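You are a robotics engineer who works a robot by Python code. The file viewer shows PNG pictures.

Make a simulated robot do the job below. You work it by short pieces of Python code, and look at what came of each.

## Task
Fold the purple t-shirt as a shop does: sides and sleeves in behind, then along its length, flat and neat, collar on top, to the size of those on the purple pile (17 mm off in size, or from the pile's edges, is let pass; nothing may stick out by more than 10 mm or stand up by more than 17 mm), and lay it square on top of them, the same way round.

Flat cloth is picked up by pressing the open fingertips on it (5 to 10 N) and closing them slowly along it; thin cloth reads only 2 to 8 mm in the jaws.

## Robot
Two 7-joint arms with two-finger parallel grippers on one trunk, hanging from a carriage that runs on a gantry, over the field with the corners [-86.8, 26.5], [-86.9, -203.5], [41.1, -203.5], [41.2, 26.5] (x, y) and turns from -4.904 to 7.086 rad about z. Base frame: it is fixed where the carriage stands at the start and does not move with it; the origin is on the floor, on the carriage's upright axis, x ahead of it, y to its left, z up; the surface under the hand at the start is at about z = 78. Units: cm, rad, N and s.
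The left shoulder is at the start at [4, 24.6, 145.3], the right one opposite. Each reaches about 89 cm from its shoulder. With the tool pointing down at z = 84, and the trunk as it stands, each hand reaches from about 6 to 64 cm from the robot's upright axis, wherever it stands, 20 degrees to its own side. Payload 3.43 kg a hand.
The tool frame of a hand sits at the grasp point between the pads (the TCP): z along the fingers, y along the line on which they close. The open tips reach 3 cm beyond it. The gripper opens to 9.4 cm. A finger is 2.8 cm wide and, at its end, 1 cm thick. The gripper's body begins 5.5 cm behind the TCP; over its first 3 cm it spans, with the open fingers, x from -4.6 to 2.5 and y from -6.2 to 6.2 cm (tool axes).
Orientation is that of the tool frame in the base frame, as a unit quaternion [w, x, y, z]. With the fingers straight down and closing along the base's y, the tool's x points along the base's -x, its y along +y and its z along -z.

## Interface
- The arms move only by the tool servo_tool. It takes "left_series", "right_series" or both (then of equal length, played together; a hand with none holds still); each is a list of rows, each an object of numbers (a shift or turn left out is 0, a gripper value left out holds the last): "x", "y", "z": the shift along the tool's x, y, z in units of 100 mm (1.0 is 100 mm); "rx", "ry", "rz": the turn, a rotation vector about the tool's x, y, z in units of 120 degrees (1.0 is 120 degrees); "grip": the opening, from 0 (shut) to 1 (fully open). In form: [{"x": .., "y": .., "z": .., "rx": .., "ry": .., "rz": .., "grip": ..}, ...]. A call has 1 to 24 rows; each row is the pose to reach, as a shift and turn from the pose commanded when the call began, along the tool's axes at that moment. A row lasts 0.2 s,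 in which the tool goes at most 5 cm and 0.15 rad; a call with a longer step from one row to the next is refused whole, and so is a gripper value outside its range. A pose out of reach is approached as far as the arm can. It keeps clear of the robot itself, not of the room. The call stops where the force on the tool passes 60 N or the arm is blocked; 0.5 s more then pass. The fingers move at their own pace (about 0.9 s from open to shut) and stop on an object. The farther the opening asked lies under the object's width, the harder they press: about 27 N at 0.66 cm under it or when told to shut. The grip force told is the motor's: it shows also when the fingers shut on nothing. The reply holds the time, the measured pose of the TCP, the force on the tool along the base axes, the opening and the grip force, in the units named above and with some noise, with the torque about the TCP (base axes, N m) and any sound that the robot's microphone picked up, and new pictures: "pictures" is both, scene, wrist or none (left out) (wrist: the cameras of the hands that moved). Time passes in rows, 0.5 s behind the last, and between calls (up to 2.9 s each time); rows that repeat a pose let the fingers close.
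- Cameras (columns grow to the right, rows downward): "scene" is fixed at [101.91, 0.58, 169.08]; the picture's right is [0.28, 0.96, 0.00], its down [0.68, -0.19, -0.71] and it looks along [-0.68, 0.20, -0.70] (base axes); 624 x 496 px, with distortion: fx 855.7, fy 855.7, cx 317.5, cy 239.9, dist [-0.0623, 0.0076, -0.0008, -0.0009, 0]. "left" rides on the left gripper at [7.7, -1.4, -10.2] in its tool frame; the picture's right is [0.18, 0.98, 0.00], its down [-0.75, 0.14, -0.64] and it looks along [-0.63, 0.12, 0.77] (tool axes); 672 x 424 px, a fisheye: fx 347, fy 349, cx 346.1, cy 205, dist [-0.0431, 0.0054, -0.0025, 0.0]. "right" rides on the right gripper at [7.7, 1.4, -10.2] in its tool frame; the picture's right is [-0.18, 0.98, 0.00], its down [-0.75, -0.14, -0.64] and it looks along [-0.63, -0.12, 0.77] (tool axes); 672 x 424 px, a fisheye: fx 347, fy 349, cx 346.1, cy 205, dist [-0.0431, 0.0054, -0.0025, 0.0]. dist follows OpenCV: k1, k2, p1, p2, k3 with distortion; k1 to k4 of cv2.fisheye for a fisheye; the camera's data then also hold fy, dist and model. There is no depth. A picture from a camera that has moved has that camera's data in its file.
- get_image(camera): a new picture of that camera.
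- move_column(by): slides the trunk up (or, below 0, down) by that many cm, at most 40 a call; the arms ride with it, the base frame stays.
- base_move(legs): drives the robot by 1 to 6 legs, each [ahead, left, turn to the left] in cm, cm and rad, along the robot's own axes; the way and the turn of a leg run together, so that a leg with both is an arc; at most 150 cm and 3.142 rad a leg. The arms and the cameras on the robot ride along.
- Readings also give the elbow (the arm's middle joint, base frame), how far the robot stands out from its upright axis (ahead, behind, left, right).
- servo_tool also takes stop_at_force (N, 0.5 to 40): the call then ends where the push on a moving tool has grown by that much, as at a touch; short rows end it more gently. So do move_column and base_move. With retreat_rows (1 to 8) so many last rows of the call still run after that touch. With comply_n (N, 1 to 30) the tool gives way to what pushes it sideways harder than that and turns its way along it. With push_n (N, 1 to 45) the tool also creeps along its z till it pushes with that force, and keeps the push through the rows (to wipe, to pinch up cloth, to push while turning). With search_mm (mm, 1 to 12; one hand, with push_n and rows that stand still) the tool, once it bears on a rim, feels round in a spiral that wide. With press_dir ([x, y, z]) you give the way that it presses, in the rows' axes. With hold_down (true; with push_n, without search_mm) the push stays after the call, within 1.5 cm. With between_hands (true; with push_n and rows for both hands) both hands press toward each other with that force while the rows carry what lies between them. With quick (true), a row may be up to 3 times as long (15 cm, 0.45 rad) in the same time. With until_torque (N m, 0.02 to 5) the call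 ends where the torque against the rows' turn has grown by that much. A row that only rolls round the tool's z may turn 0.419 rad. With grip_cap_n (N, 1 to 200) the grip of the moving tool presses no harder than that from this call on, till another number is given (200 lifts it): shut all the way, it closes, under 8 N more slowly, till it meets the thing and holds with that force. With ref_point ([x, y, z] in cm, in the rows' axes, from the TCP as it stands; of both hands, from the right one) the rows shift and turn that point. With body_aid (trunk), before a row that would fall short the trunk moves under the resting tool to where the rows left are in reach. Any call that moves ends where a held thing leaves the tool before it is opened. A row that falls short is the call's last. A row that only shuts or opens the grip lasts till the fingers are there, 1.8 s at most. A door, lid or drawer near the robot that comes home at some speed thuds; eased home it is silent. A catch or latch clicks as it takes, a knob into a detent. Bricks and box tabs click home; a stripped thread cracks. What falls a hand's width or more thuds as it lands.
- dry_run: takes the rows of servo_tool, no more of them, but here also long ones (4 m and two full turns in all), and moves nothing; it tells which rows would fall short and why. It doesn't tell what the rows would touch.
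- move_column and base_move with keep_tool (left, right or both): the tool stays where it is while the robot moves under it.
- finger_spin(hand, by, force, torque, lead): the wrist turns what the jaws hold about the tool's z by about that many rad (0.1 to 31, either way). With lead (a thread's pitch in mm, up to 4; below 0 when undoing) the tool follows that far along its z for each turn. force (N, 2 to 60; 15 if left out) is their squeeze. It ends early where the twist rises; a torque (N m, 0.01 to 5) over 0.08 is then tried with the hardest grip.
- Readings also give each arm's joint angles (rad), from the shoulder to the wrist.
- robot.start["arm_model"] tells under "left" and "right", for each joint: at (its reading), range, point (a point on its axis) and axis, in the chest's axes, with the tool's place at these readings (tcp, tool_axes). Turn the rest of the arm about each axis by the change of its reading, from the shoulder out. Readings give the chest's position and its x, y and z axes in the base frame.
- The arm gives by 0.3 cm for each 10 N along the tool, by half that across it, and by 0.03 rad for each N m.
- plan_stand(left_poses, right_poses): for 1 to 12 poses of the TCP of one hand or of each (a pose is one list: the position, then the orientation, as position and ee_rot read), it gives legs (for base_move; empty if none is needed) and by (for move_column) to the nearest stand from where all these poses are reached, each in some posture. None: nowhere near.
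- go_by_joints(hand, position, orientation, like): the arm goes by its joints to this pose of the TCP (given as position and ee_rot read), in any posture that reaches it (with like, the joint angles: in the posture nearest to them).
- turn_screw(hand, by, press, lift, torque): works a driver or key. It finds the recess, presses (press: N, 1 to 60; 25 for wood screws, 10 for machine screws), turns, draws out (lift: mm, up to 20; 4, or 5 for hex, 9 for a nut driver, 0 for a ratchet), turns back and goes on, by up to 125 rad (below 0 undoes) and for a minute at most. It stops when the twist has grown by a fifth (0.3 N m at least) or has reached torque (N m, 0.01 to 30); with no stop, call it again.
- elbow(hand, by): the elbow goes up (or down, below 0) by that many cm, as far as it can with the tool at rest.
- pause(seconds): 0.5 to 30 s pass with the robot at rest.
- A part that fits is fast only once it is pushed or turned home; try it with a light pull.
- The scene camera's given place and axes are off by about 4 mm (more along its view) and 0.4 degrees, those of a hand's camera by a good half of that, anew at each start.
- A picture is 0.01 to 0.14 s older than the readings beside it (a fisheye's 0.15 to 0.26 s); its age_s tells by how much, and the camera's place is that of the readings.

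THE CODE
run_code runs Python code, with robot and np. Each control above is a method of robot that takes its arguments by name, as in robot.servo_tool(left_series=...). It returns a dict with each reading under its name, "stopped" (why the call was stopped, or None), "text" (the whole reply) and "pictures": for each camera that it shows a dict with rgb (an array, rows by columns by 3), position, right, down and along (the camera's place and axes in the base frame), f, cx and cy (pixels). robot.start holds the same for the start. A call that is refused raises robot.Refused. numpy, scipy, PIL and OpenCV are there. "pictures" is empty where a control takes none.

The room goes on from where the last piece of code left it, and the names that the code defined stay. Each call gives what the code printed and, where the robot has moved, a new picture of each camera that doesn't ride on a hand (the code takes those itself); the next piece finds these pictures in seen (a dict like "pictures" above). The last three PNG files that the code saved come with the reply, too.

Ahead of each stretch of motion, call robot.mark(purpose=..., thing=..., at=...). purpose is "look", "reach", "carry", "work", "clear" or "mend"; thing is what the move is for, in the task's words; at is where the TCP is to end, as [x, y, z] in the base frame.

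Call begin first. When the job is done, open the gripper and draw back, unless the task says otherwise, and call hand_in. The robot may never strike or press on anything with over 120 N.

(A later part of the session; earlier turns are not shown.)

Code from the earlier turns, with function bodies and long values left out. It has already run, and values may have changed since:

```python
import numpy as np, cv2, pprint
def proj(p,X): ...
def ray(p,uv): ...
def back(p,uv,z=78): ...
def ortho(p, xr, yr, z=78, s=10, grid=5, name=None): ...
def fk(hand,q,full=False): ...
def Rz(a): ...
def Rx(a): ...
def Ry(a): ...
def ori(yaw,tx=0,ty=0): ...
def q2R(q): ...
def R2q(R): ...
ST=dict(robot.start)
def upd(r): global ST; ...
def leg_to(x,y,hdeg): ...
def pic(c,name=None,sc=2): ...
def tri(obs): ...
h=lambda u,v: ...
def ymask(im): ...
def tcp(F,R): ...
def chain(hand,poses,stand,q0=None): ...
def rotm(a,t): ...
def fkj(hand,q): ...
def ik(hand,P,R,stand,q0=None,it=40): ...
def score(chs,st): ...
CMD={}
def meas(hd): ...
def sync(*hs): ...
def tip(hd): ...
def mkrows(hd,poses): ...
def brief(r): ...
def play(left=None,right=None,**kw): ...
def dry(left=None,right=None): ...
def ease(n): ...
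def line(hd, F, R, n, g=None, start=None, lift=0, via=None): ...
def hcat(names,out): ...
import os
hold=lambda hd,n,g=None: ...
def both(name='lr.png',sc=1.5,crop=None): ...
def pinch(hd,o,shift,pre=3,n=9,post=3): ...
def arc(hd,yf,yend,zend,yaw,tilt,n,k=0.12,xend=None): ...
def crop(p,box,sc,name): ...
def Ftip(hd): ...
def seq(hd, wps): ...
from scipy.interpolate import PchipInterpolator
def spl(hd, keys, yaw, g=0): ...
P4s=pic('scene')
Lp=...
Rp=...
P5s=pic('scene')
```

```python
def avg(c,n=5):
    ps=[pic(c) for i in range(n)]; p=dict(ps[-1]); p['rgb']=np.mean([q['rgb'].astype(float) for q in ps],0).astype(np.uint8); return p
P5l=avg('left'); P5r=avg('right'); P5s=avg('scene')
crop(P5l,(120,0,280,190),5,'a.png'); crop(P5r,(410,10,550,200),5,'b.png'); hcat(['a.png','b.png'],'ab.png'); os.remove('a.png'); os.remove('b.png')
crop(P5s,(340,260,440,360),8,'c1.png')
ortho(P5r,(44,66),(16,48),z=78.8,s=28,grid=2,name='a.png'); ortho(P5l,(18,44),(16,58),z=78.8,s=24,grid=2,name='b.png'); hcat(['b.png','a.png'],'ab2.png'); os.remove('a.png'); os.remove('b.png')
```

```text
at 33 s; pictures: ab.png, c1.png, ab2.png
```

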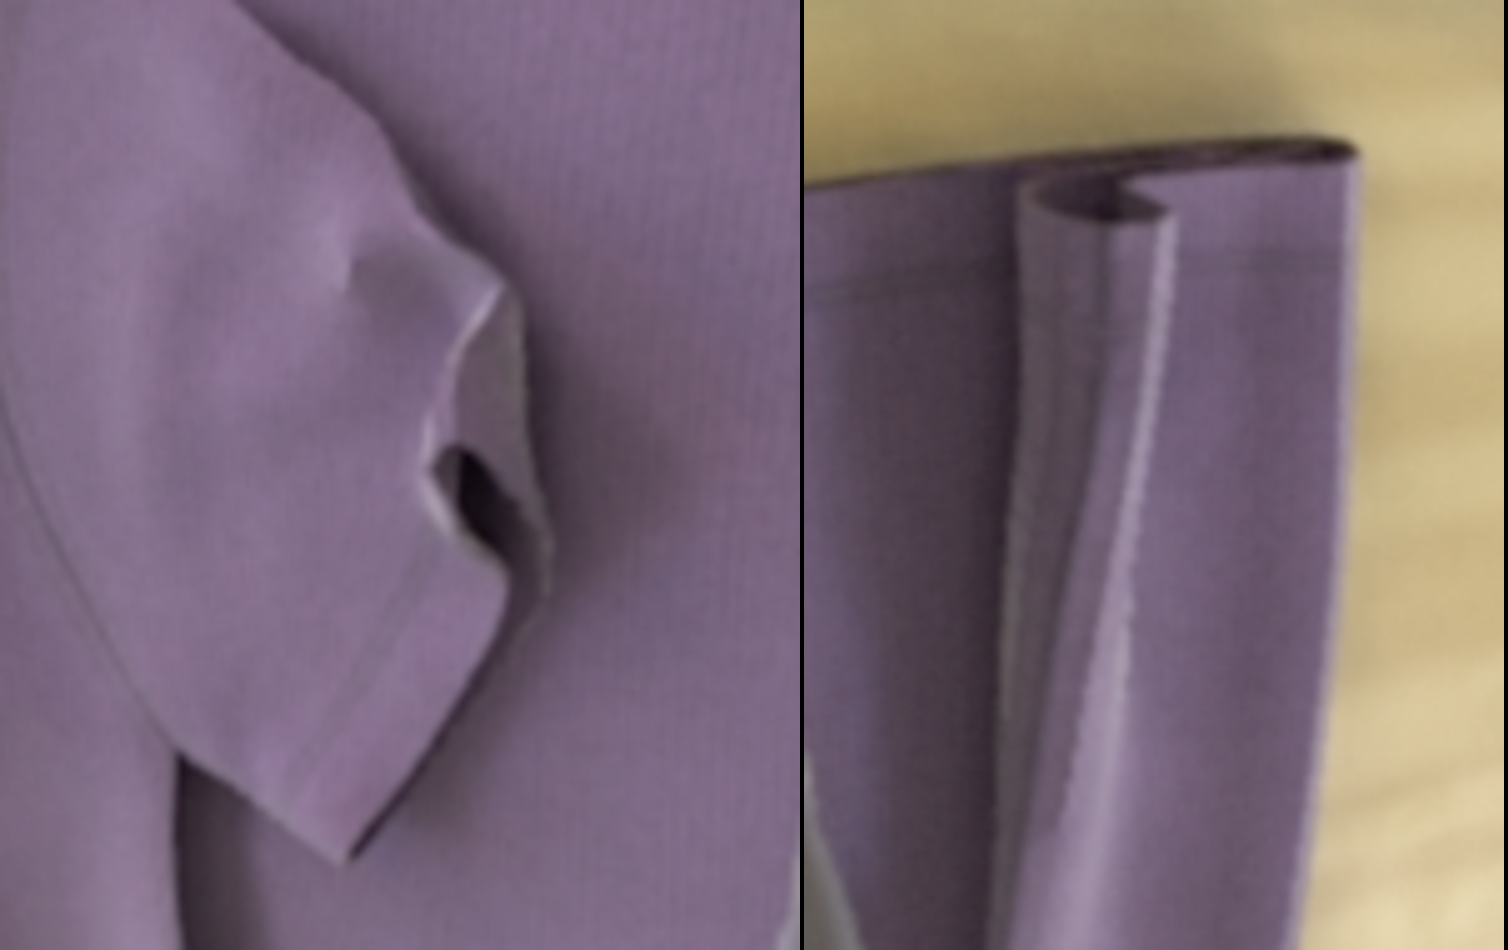

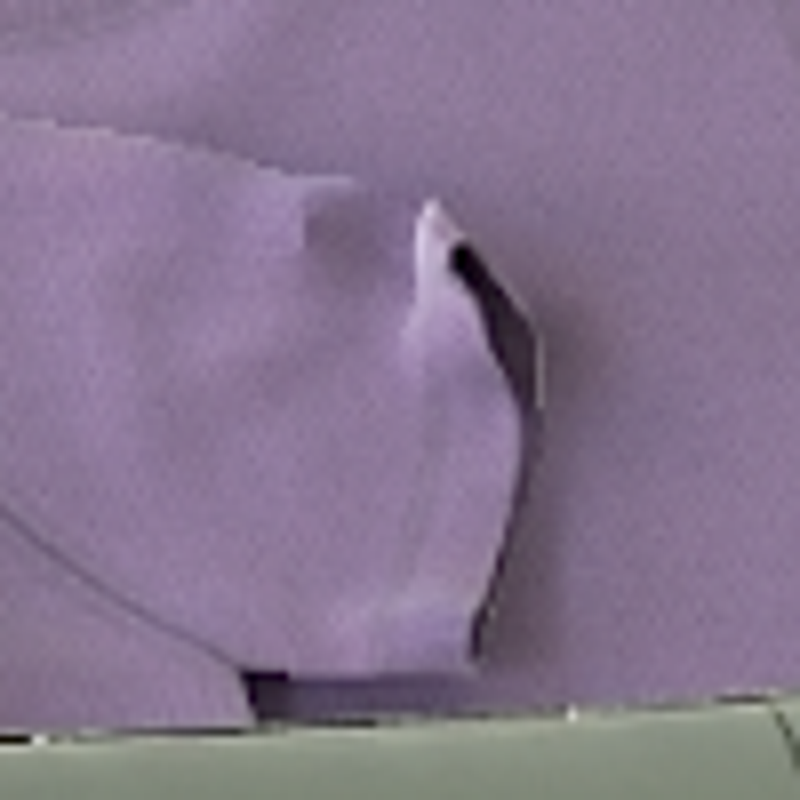

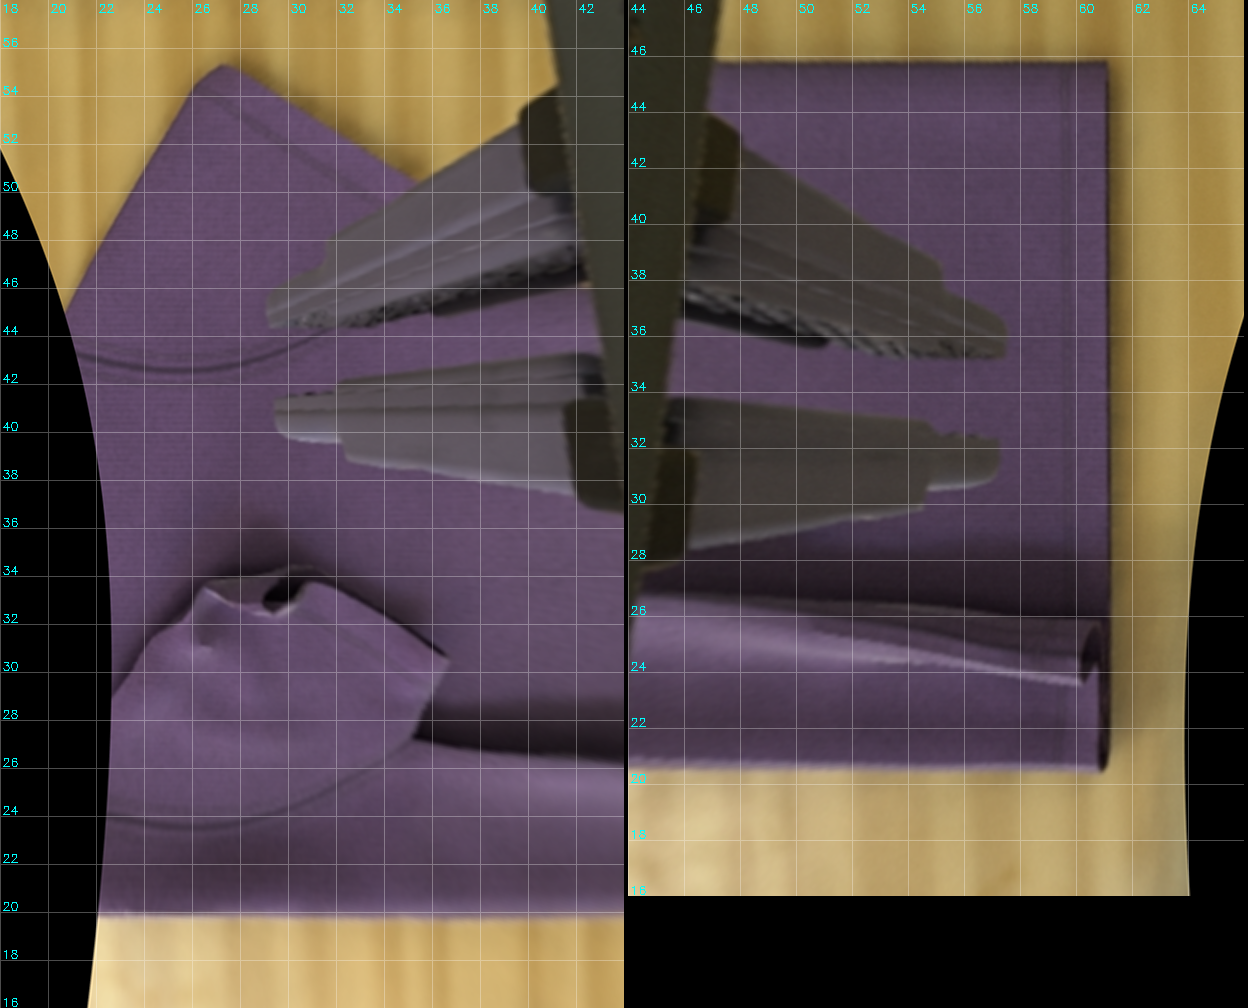

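```python
def spread(hd,o,dirv,pre=3,n=10,post=1,o0=0.3,lag=0.7):
    P,R=CMD[hd]; out=[(P,R,o0)]*pre
    for i in range(1,n+post+1):
        g=o0+(o-o0)*min(1,i/n); s=np.clip((i-lag)/n,0,1)
        out.append((P+np.array(dirv)*s*(o-o0)/2,R,g))
    return out
robot.mark(purpose='work',thing='purple t-shirt, smooth the near flap',at=[28.3,30.5,81.7])
r=play(line('left',(28.3,30.3,79.3),ori(0),9,0.3,via=(28.2,30,85)),line('right',(59.2,22.3,79.2),ori(180),9,0.3,via=(59.2,21.5,85)))
r=play(spread('left',7,(0,1,0),pre=5),spread('right',5.5,(0,1,0),pre=5),push_n=4)
_=both(sc=1.2)
```

```text
t 35.6 stopped None
  left tip [28.18 30.43 79.11] z-axis [ 0. -0. -1.] F [1.0, 0.2, 2.0] w 0.3 gf 0.0 q [-0.278, 0.173, -0.501, 1.67, -0.063, -1.347, -0.963]
  right tip [59.28 22.34 78.88] z-axis [-0.01 -0.01 -1.  ] F [-0.5, -0.3, -2.6] w 0.0 gf 17.6 q [-0.466, 0.412, -0.37, 1.826, -0.508, -1.194, -0.592]
  > left joints allow a turn about the tool's z of: [4.363, -1.92]
  > right joints allow a turn about the tool's z of: [2.443, -4.189]
t 44.0 stopped None
  left tip [28.16 33.8  78.97] z-axis [ 0.   -0.01 -1.  ] F [0.2, -0.4, -0.9] w 6.96 gf 0.1 q [-0.206, 0.122, -0.449, 1.597, -0.105, -1.361, -0.986]
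  right tip [59.2  24.94 78.73] z-axis [ 0. -0. -1.] F [-1.2, -1.1, -1.4] w 5.46 gf 0.0 q [-0.408, 0.368, -0.344, 1.78, -0.548, -1.22, -0.599]
  > left joints allow a turn about the tool's z of: [4.363, -1.92]
  > right joints allow a turn about the tool's z of: [2.618, -4.189]
at 44 s; pictures: scene, lr.png
```

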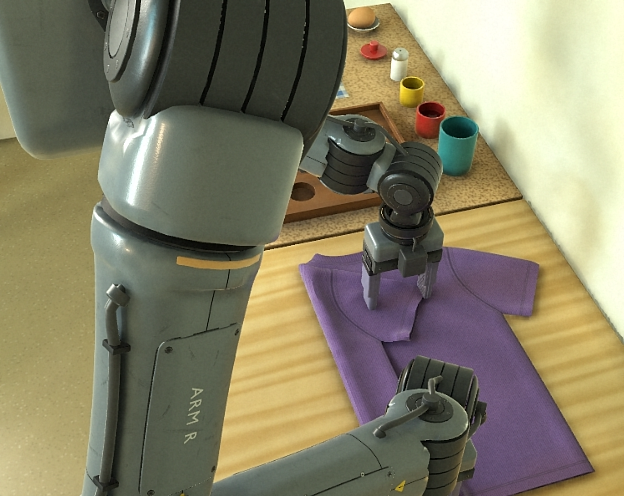

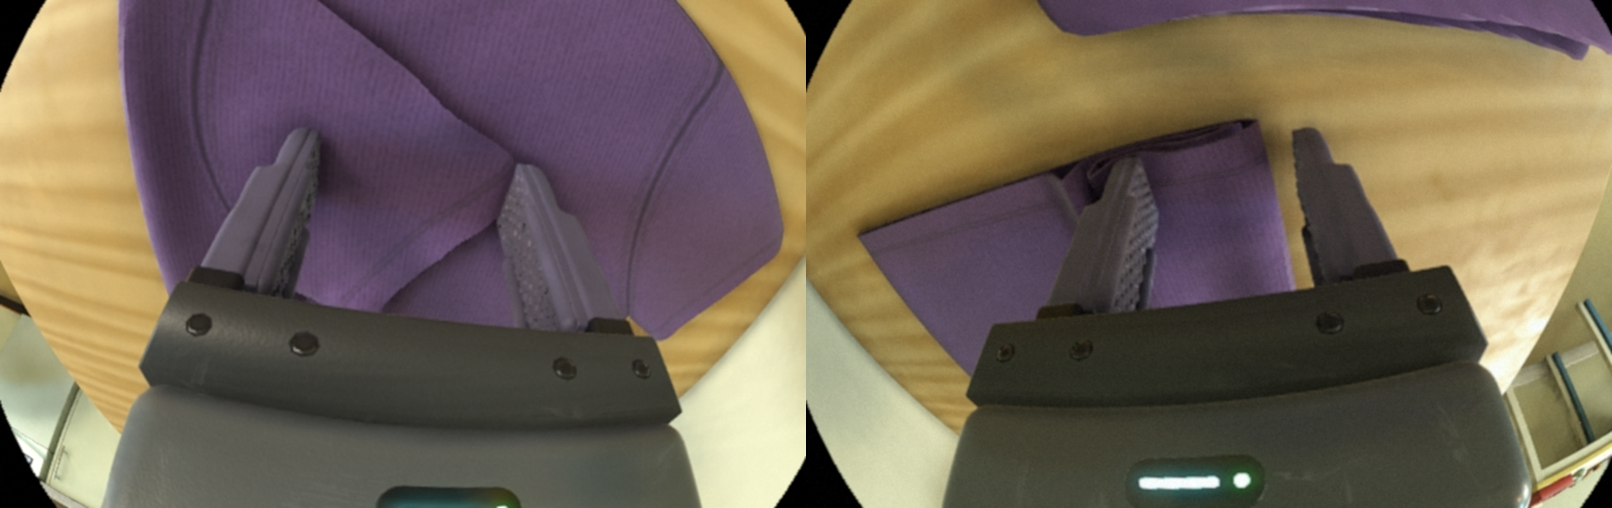

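```python
robot.mark(purpose='reach',thing='purple t-shirt, far sleeve and hem corner',at=[27.5,46,91])
r=play(line('left',(27.5,45,88),ori(0),9,3.4,via=(28.1,33.8,87)),line('right',(59,36,88),ori(180),9,3.2,via=(59.2,24.9,87)))
P6l=avg('left'); P6r=avg('right'); P6s=avg('scene')
ortho(P6s,(10,66),(10,62),z=78.6,s=18,name='o_s.png'); _=both(sc=1.2)
ortho(P6r,(42,66),(16,52),z=78.6,s=26,grid=2,name='a.png'); ortho(P6l,(18,44),(16,60),z=78.6,s=22,grid=2,name='b.png'); hcat(['b.png','a.png'],'ab2.png'); os.remove('a.png'); os.remove('b.png')
```

```text
t 46.3 stopped None
  left tip [27.52 44.89 88.04] z-axis [-0.  0. -1.] F [0.8, -0.4, -0.6] w 3.35 gf 0.2 q [0.005, -0.007, -0.281, 1.611, -0.183, -1.618, -1.089]
  right tip [59.   35.96 88.06] z-axis [-0. -0. -1.] F [0.1, 0.8, -1.3] w 3.16 gf 0.1 q [-0.229, -0.068, 0.073, 1.841, -0.86, -1.634, -0.815]
  > left joints allow a turn about the tool's z of: [2.967, -5.411]
  > right joints allow a turn about the tool's z of: [5.411, -2.618]
at 46 s; pictures: scene, o_s.png, lr.png, ab2.png
```

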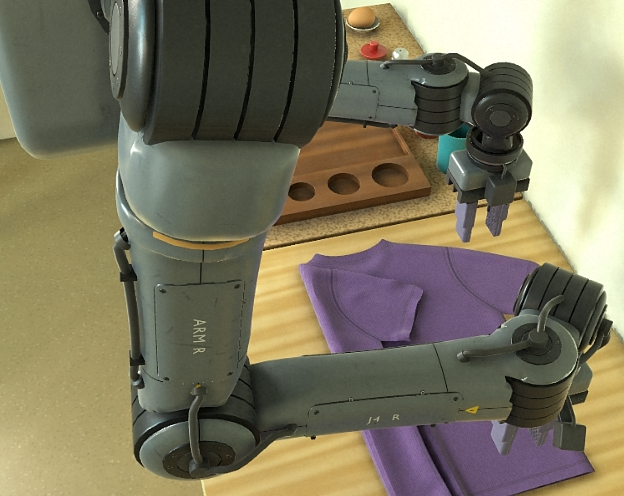

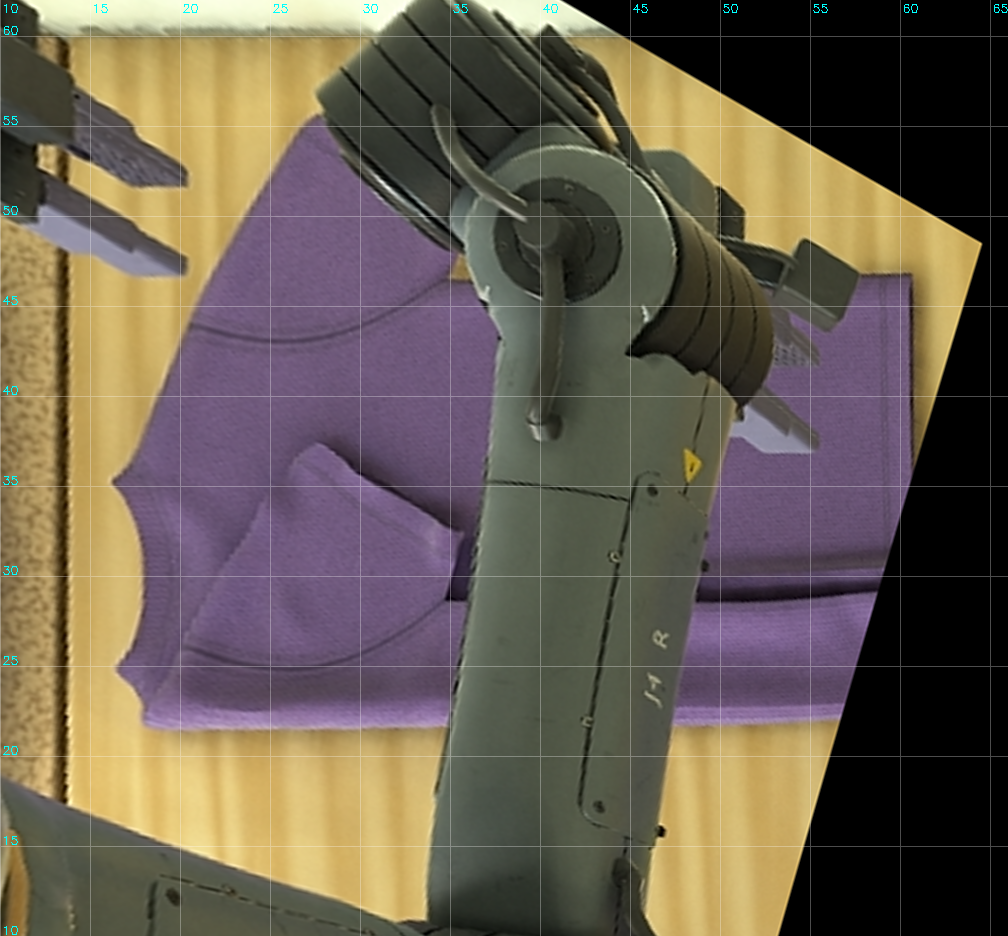

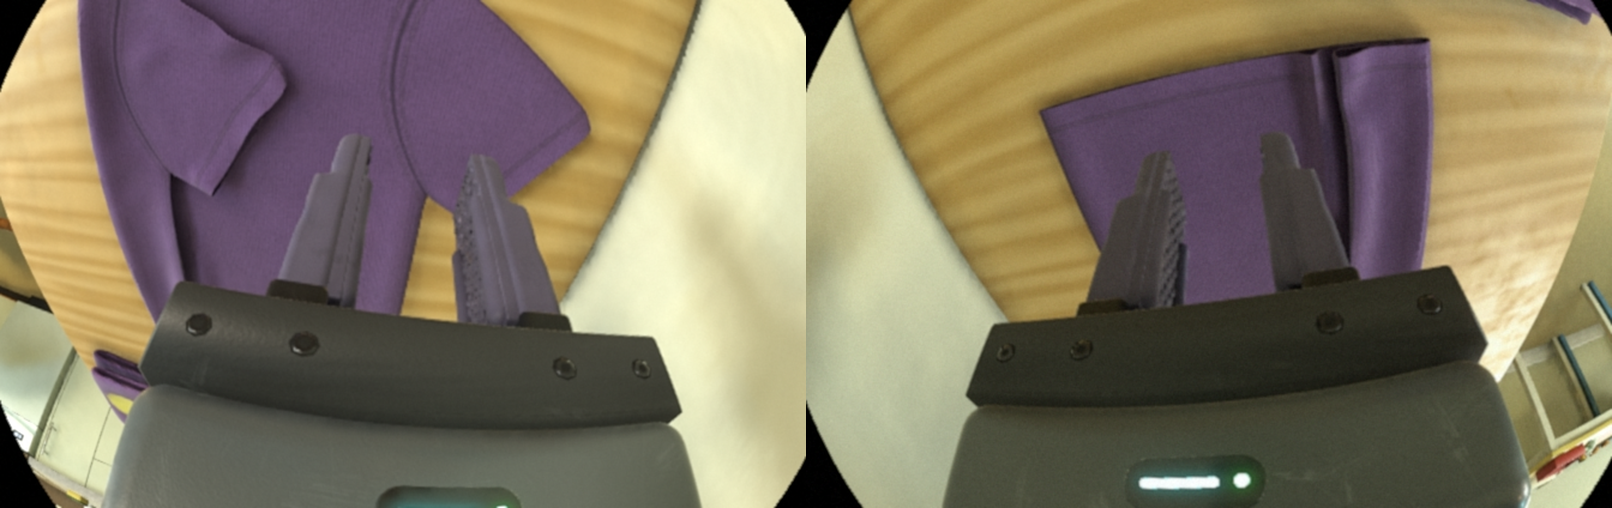

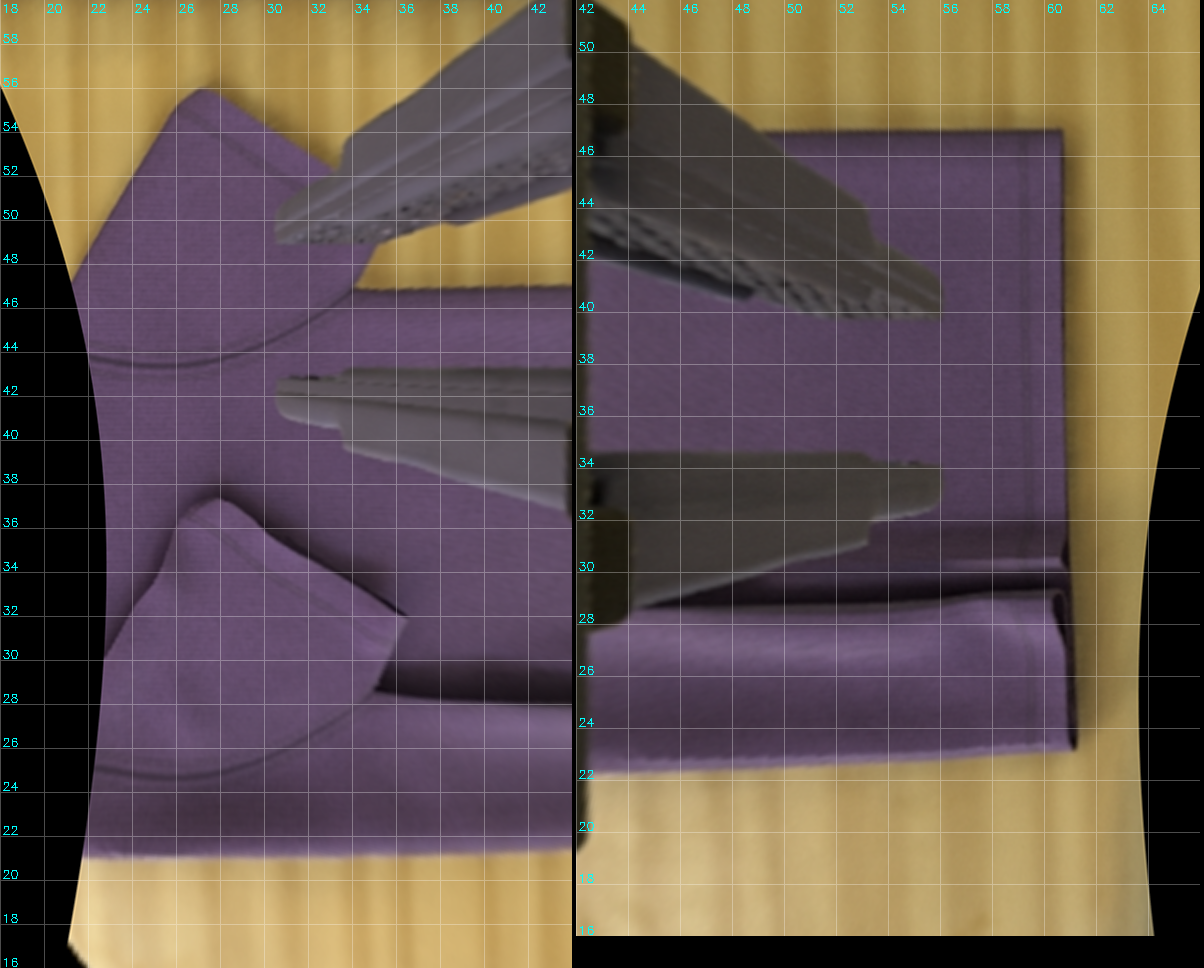

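```python
print(ST['stands out'],ST['robot x, y, heading'],ST['chest position'],ST['left_position'])
# bar's half length from the left picture (front face of the bar at tool z=-5.5)
d=ray(P6l,[h(300,472),h(1090,563)]); Pm,Rm=meas('left'); c=Rm.T@(P6l['position']-Pm); dd=d@Rm
print(c+dd*((-5.5-c[2])/dd[:,2])[:,None])
print(back(P6l,[(650/1.2,262/1.2-50),(617/1.2,235/1.2),(690/1.2,30/1.2)],78))
crop(P6r,(390,10,540,150),7,'c1.png')
```

```text
[47.0, 9.0, 30.0, 31.0] [38.86, 2.68, 1.553] [39.04, 3.14, 145.3] [27.53, 44.88, 91.04]
[[ 2.22 -4.85 -5.5 ]
 [ 2.28  4.94 -5.5 ]]
[[31.31 63.8  78.  ]
 [34.85 62.39 78.  ]
 [18.14 60.95 78.  ]]
at 46 s; pictures: c1.png
```

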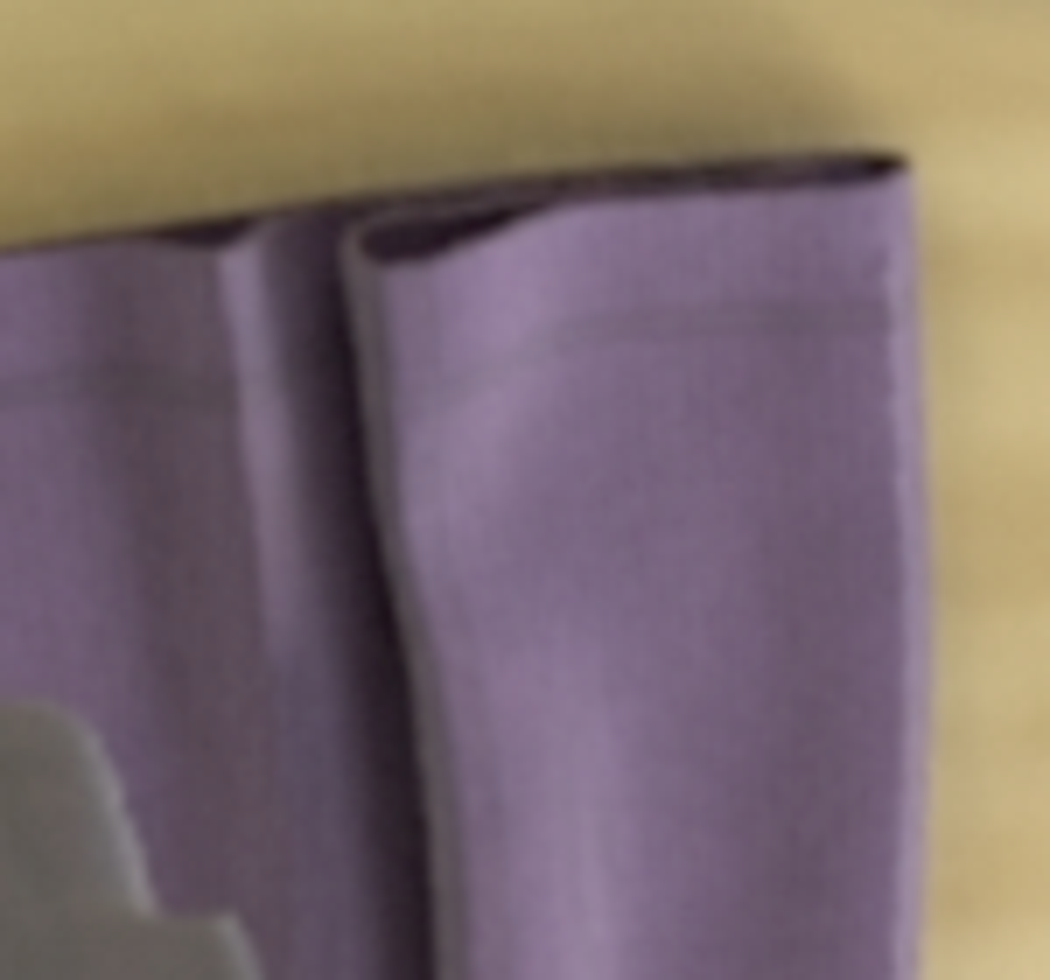

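```python
robot.mark(purpose='reach',thing='purple t-shirt, far sleeve and hem corner',at=[27.6,53.5,81.3])
Lp=line('left',(27.6,53.5,78.9),ori(0),9,3.1,via=(27.6,53.3,86)); Rp=line('right',(58.8,45.2,78.9),ori(180),9,2.9,via=(58.8,45,86))
dry(Lp,Rp)
r=play(Lp,Rp)
_=both(sc=2.5,crop=(190,20,480,280))
```

```text
every row is in reach
t 48.7 stopped None
  left tip [27.55 53.47 79.  ] z-axis [-0.  0. -1.] F [0.4, 0.0, 0.7] w 3.06 gf 0.2 q [0.335, -0.045, -0.284, 0.948, -0.164, -1.274, -1.114]
  right tip [58.78 45.18 78.93] z-axis [-0. -0. -1.] F [-1.3, -1.2, -0.1] w 2.86 gf 0.1 q [0.108, 0.138, -0.216, 1.272, -0.642, -1.3, -0.761]
  > left joints allow a turn about the tool's z of: [4.189, -1.047]
  > right joints allow a turn about the tool's z of: [2.793, -4.189]
at 49 s; pictures: scene, lr.png
```

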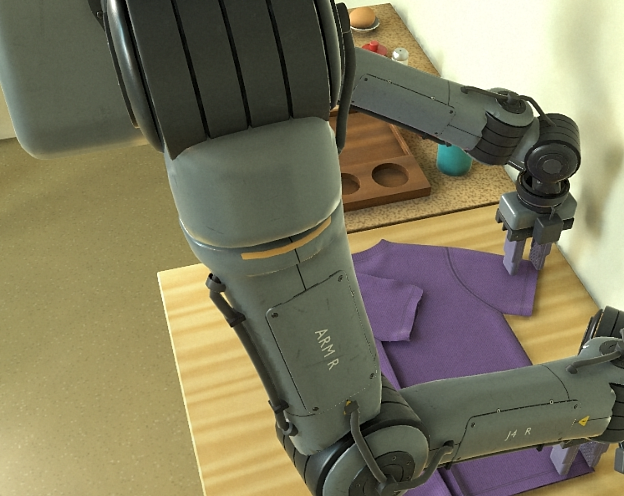

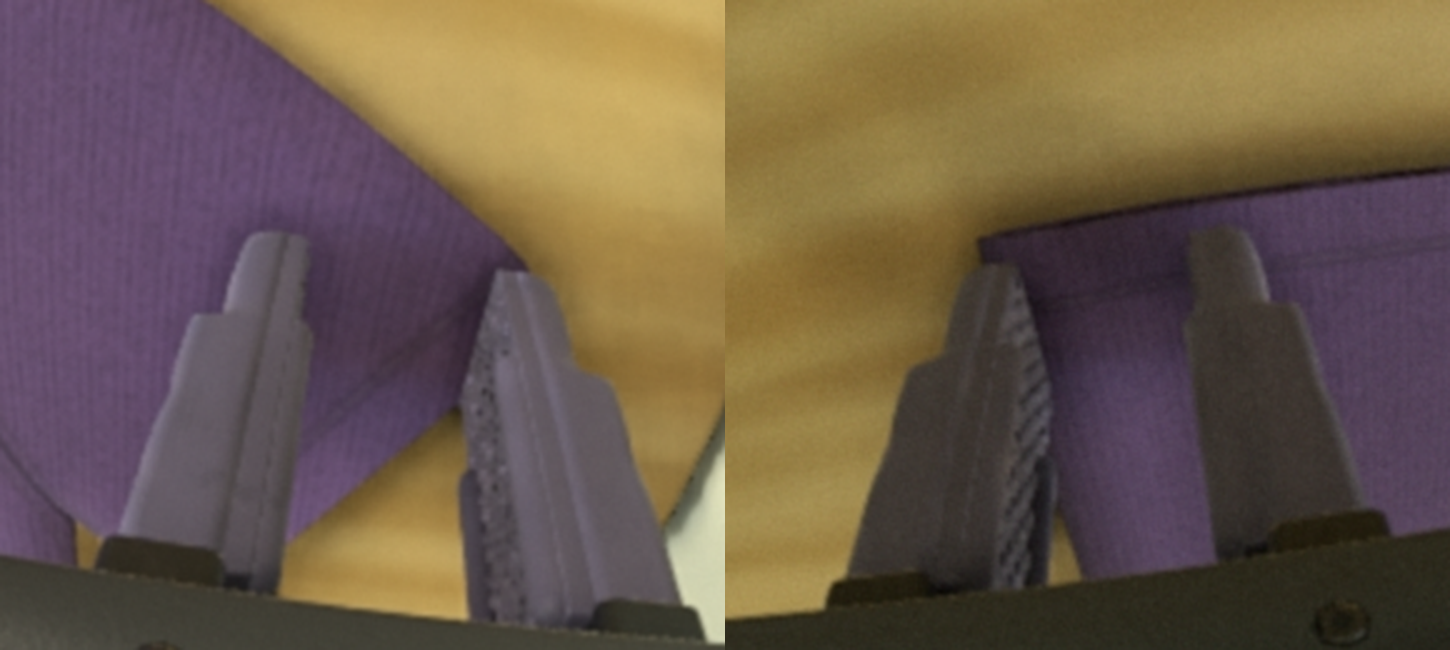

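```python
robot.mark(purpose='work',thing='purple t-shirt, pinch far sleeve and hem corner',at=[27.6,52.3,81.3])
r=play(pinch('left',3.1,(0,-1.3,0),pre=8,n=8),pinch('right',2.9,(0,-0.4,0),pre=8,n=8),push_n=7)
P7l,P7r=both(sc=1.2); P7s=pic('scene')
ortho(P7s,(10,66),(10,62),z=78.6,s=18,name='o_s.png');
ortho(P7r,(42,66),(16,52),z=78.5,s=26,grid=2,name='a.png'); ortho(P7l,(18,44),(16,60),z=78.5,s=22,grid=2,name='b.png'); hcat(['b.png','a.png'],'ab2.png'); os.remove('a.png'); os.remove('b.png')
```

```text
t 53.1 stopped None
  left tip [27.64 52.54 78.32] z-axis [ 0.    0.01 -1.  ] F [1.8, 2.0, 6.6] w 0.18 gf 13.5 q [0.302, -0.037, -0.293, 0.972, -0.166, -1.258, -1.105]
  right tip [58.83 45.13 78.24] z-axis [ 0.    0.01 -1.  ] F [-1.9, -0.8, 8.0] w 0.43 gf 22.5 q [0.108, 0.154, -0.248, 1.258, -0.618, -1.269, -0.757]
  > left joints allow a turn about the tool's z of: [4.189, -1.047]
  > right joints allow a turn about the tool's z of: [2.618, -4.189]
at 54 s; pictures: scene, lr.png, o_s.png, ab2.png
```

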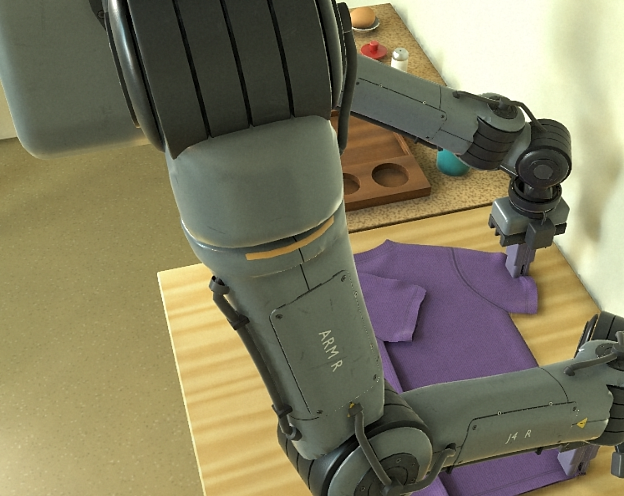

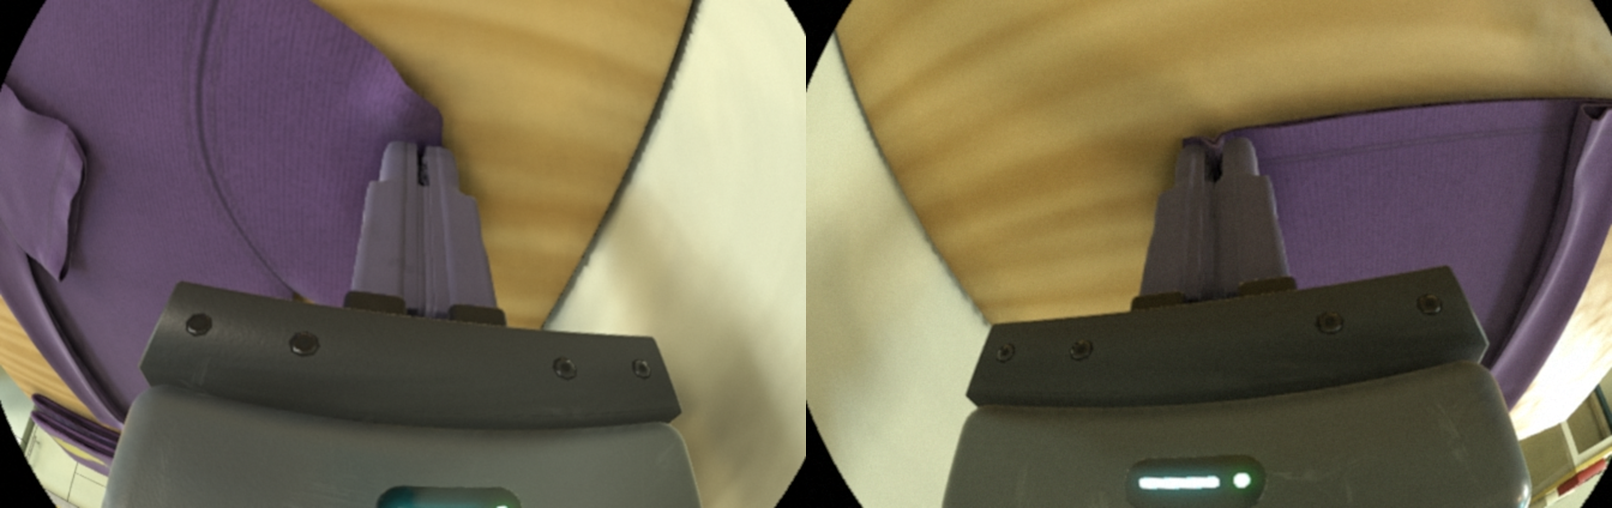

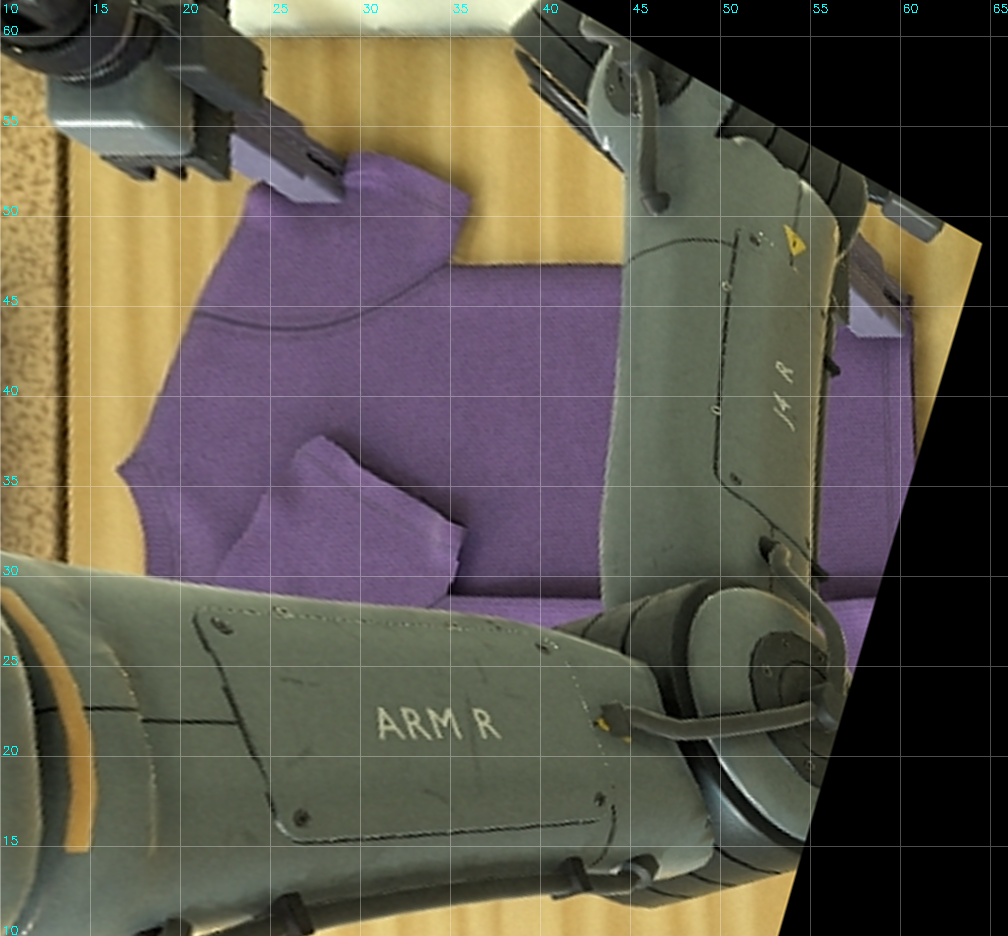

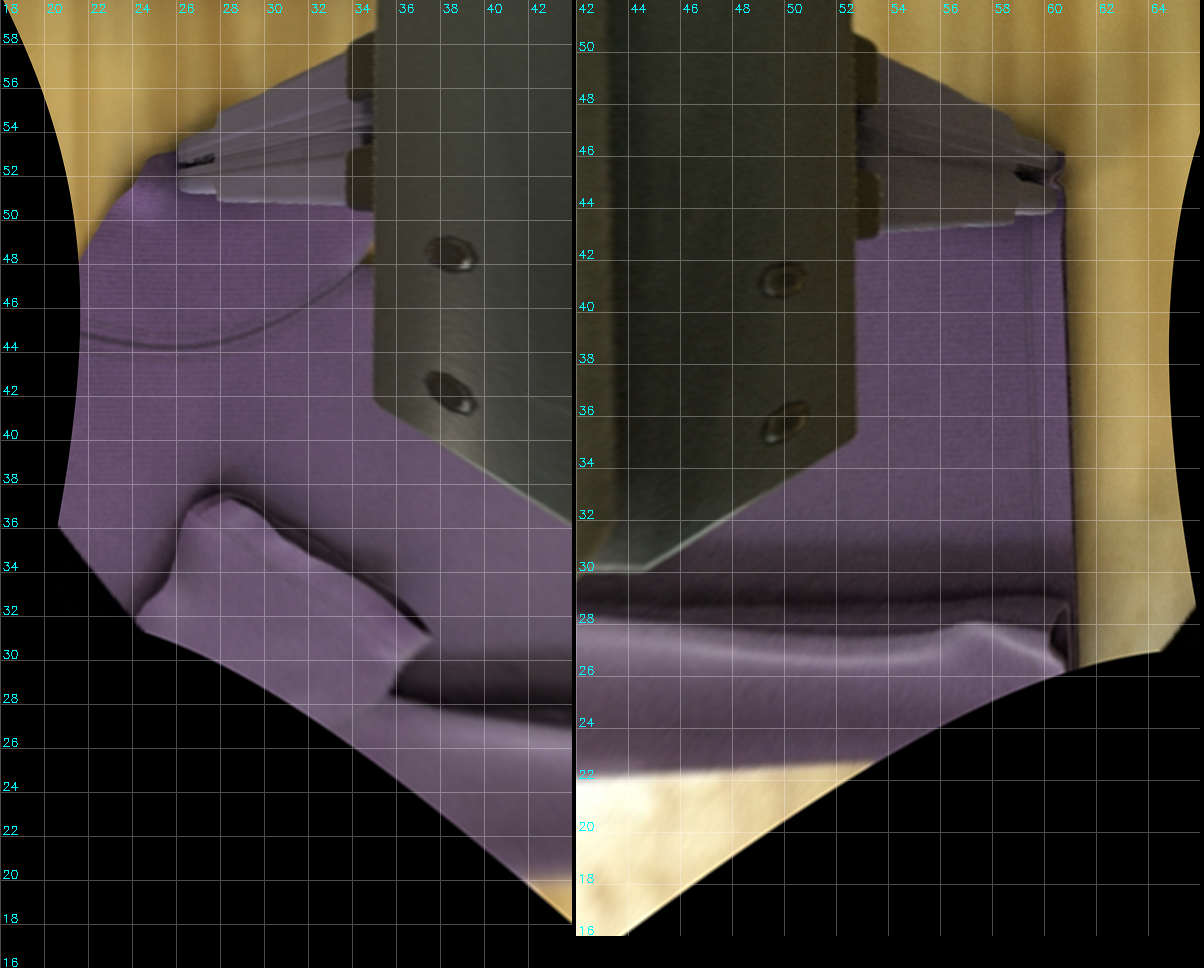

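```python
Lp=spl('left',[(0,27.64,52.54,78.32,0),(2,27.64,51.7,79.9,0),(6,27.65,47,84.6,5),(10,27.7,41.8,89.3,14),(13,27.7,38.7,88.9,25),(17,27.7,33.8,84.5,43),(21,27.7,29.8,81.1,57),(24,27.7,28.7,80.5,60)],0)
Rp=spl('right',[(0,58.83,45.13,78.24,0),(2,58.83,45.0,78.9,0),(6,58.85,44.1,79.9,5),(10,58.9,42.4,81.5,14),(13,58.9,40.4,81.6,25),(17,58.95,38.7,80.4,40),(21,59,38.1,80.0,50),(24,59,37.9,79.9,52)],180)
dry(Lp,Rp)
```

```text
every row is in reach
at 55 s; pictures: scene
```

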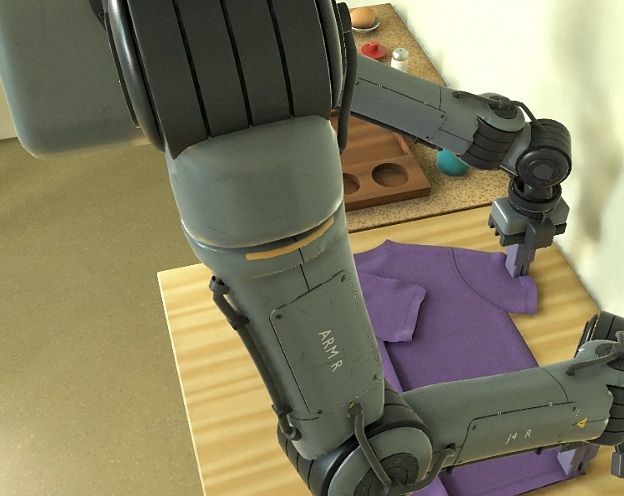

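```python
robot.mark(purpose='work',thing='purple t-shirt, fold the far side and sleeve in',at=[float(v) for v in Lp[-1][0]])
r=play(Lp,Rp)
P8l,P8r=both(sc=1.2); P8s=pic('scene')
ortho(P8s,(10,66),(10,62),z=78.6,s=18,name='o_s.png');
ortho(P8r,(42,66),(16,52),z=78.6,s=26,grid=2,name='a.png'); ortho(P8l,(14,44),(16,52),z=78.8,s=26,grid=2,name='b.png'); hcat(['b.png','a.png'],'ab2.png'); os.remove('a.png'); os.remove('b.png')
```

```text
t 59.9 stopped None
  left tip [27.59 28.35 80.18] z-axis [ 0.    0.86 -0.5 ] F [0.8, 1.4, -1.0] w 0.16 gf 12.7 q [-0.115, 0.367, -1.552, 1.292, 1.304, -0.328, -0.88]
  right tip [58.97 37.64 79.59] z-axis [ 0.    0.79 -0.62] F [1.5, -1.8, 0.6] w 0.4 gf 22.5 q [-0.215, 0.524, -1.004, 1.51, 0.738, -0.337, -0.958]
  > left joints allow a turn about the tool's z of: [2.094, -4.538]
  > right joints allow a turn about the tool's z of: [4.014, -2.793]
at 60 s; pictures: scene, lr.png, o_s.png, ab2.png
```

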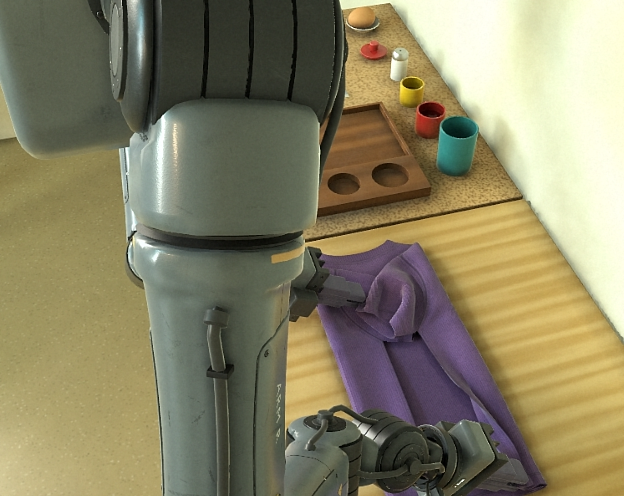

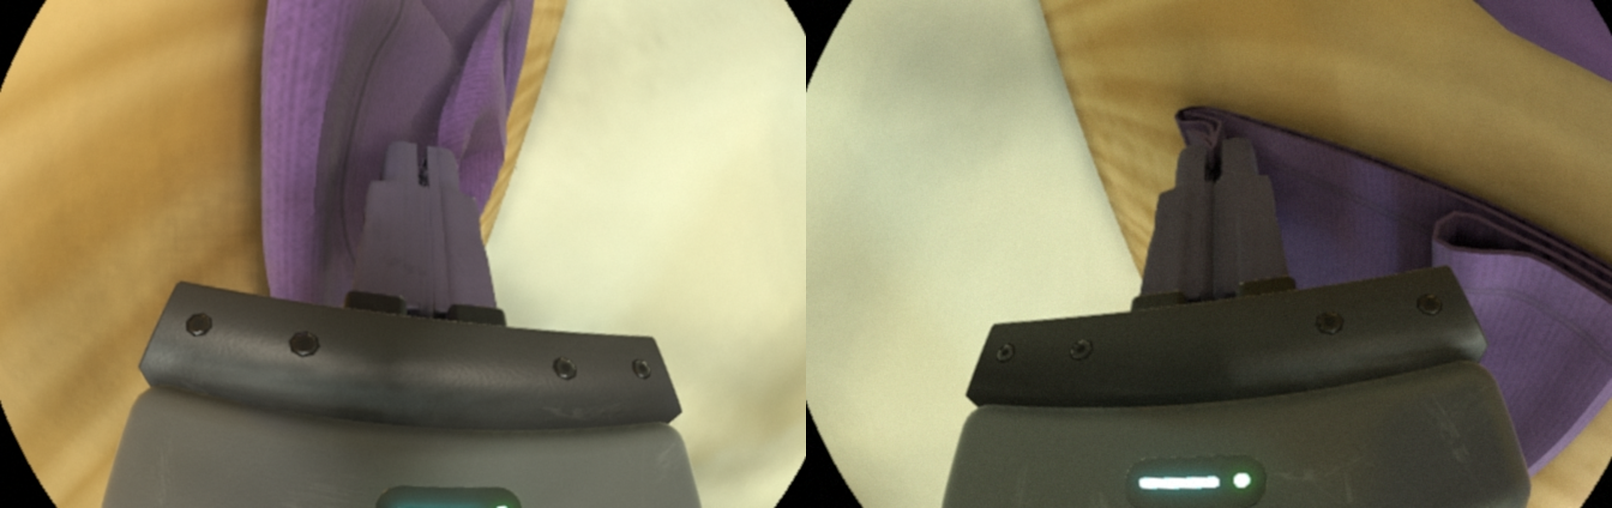

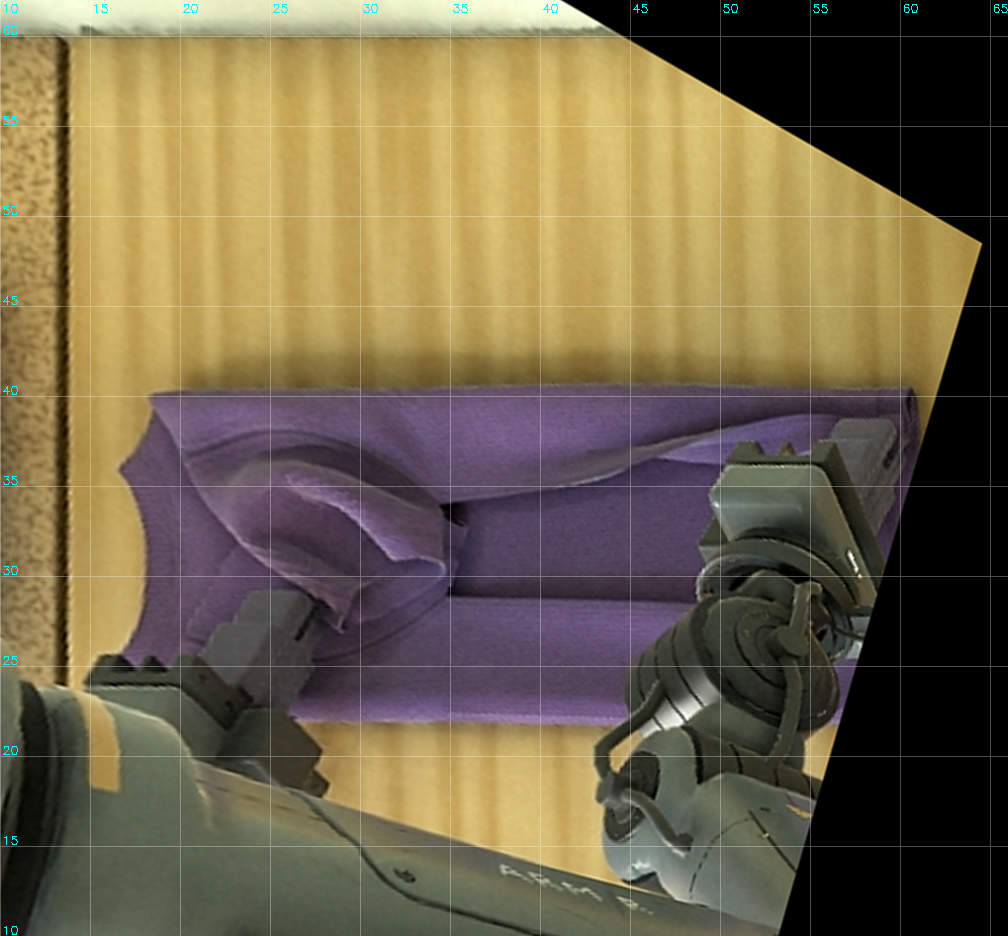

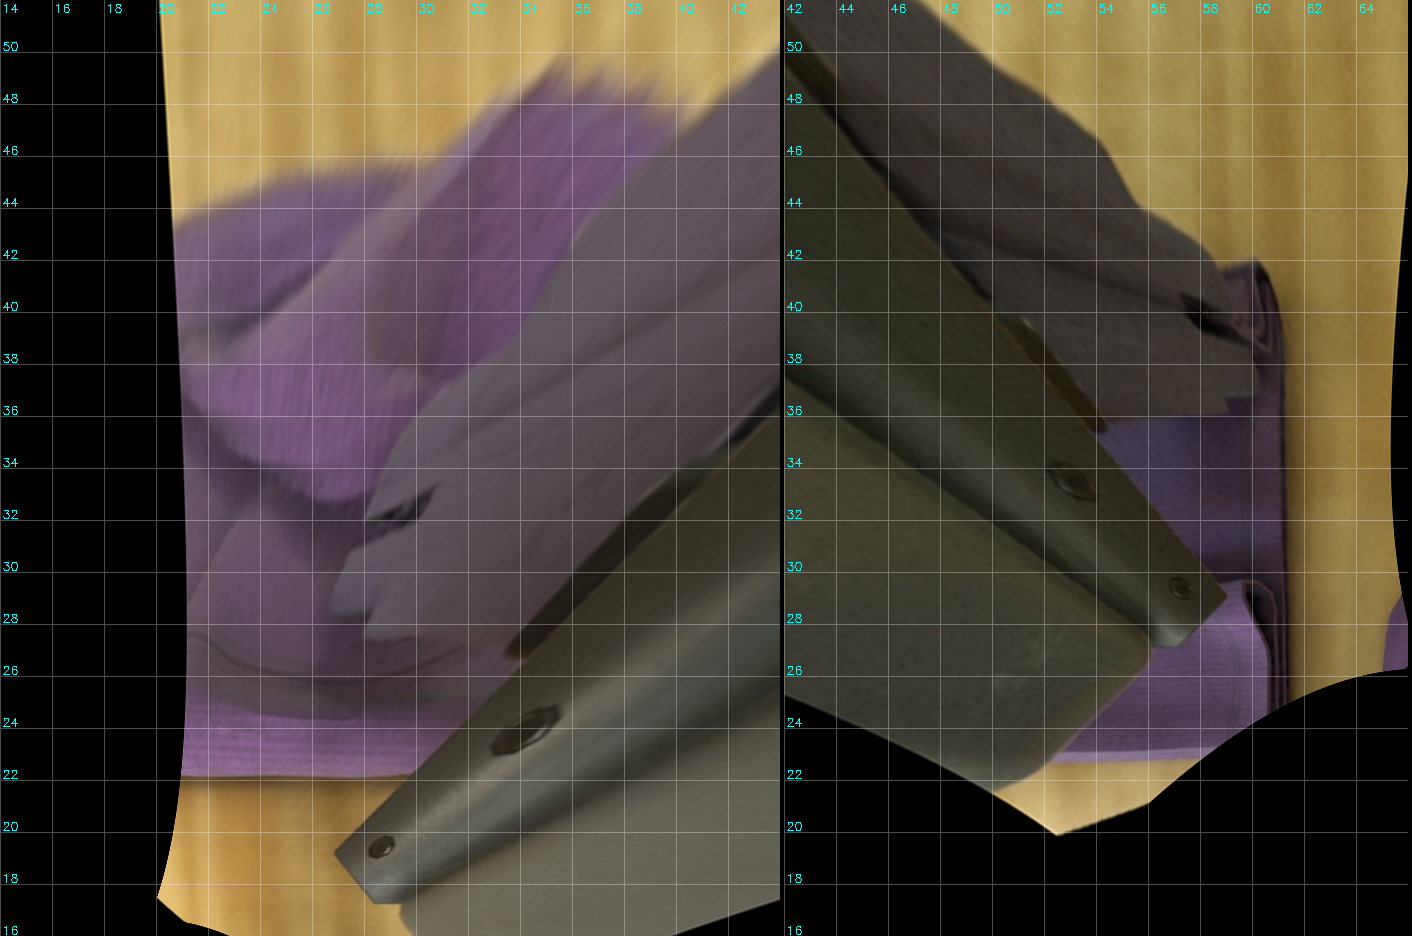

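```python
P8s=avg('scene',8); crop(P8s,(320,230,460,370),8,'c1.png')
P8l=avg('left',8); crop(P8l,(290,0,480,230),5,'c2.png')
```

```text
at 63 s; pictures: c1.png, c2.png
```

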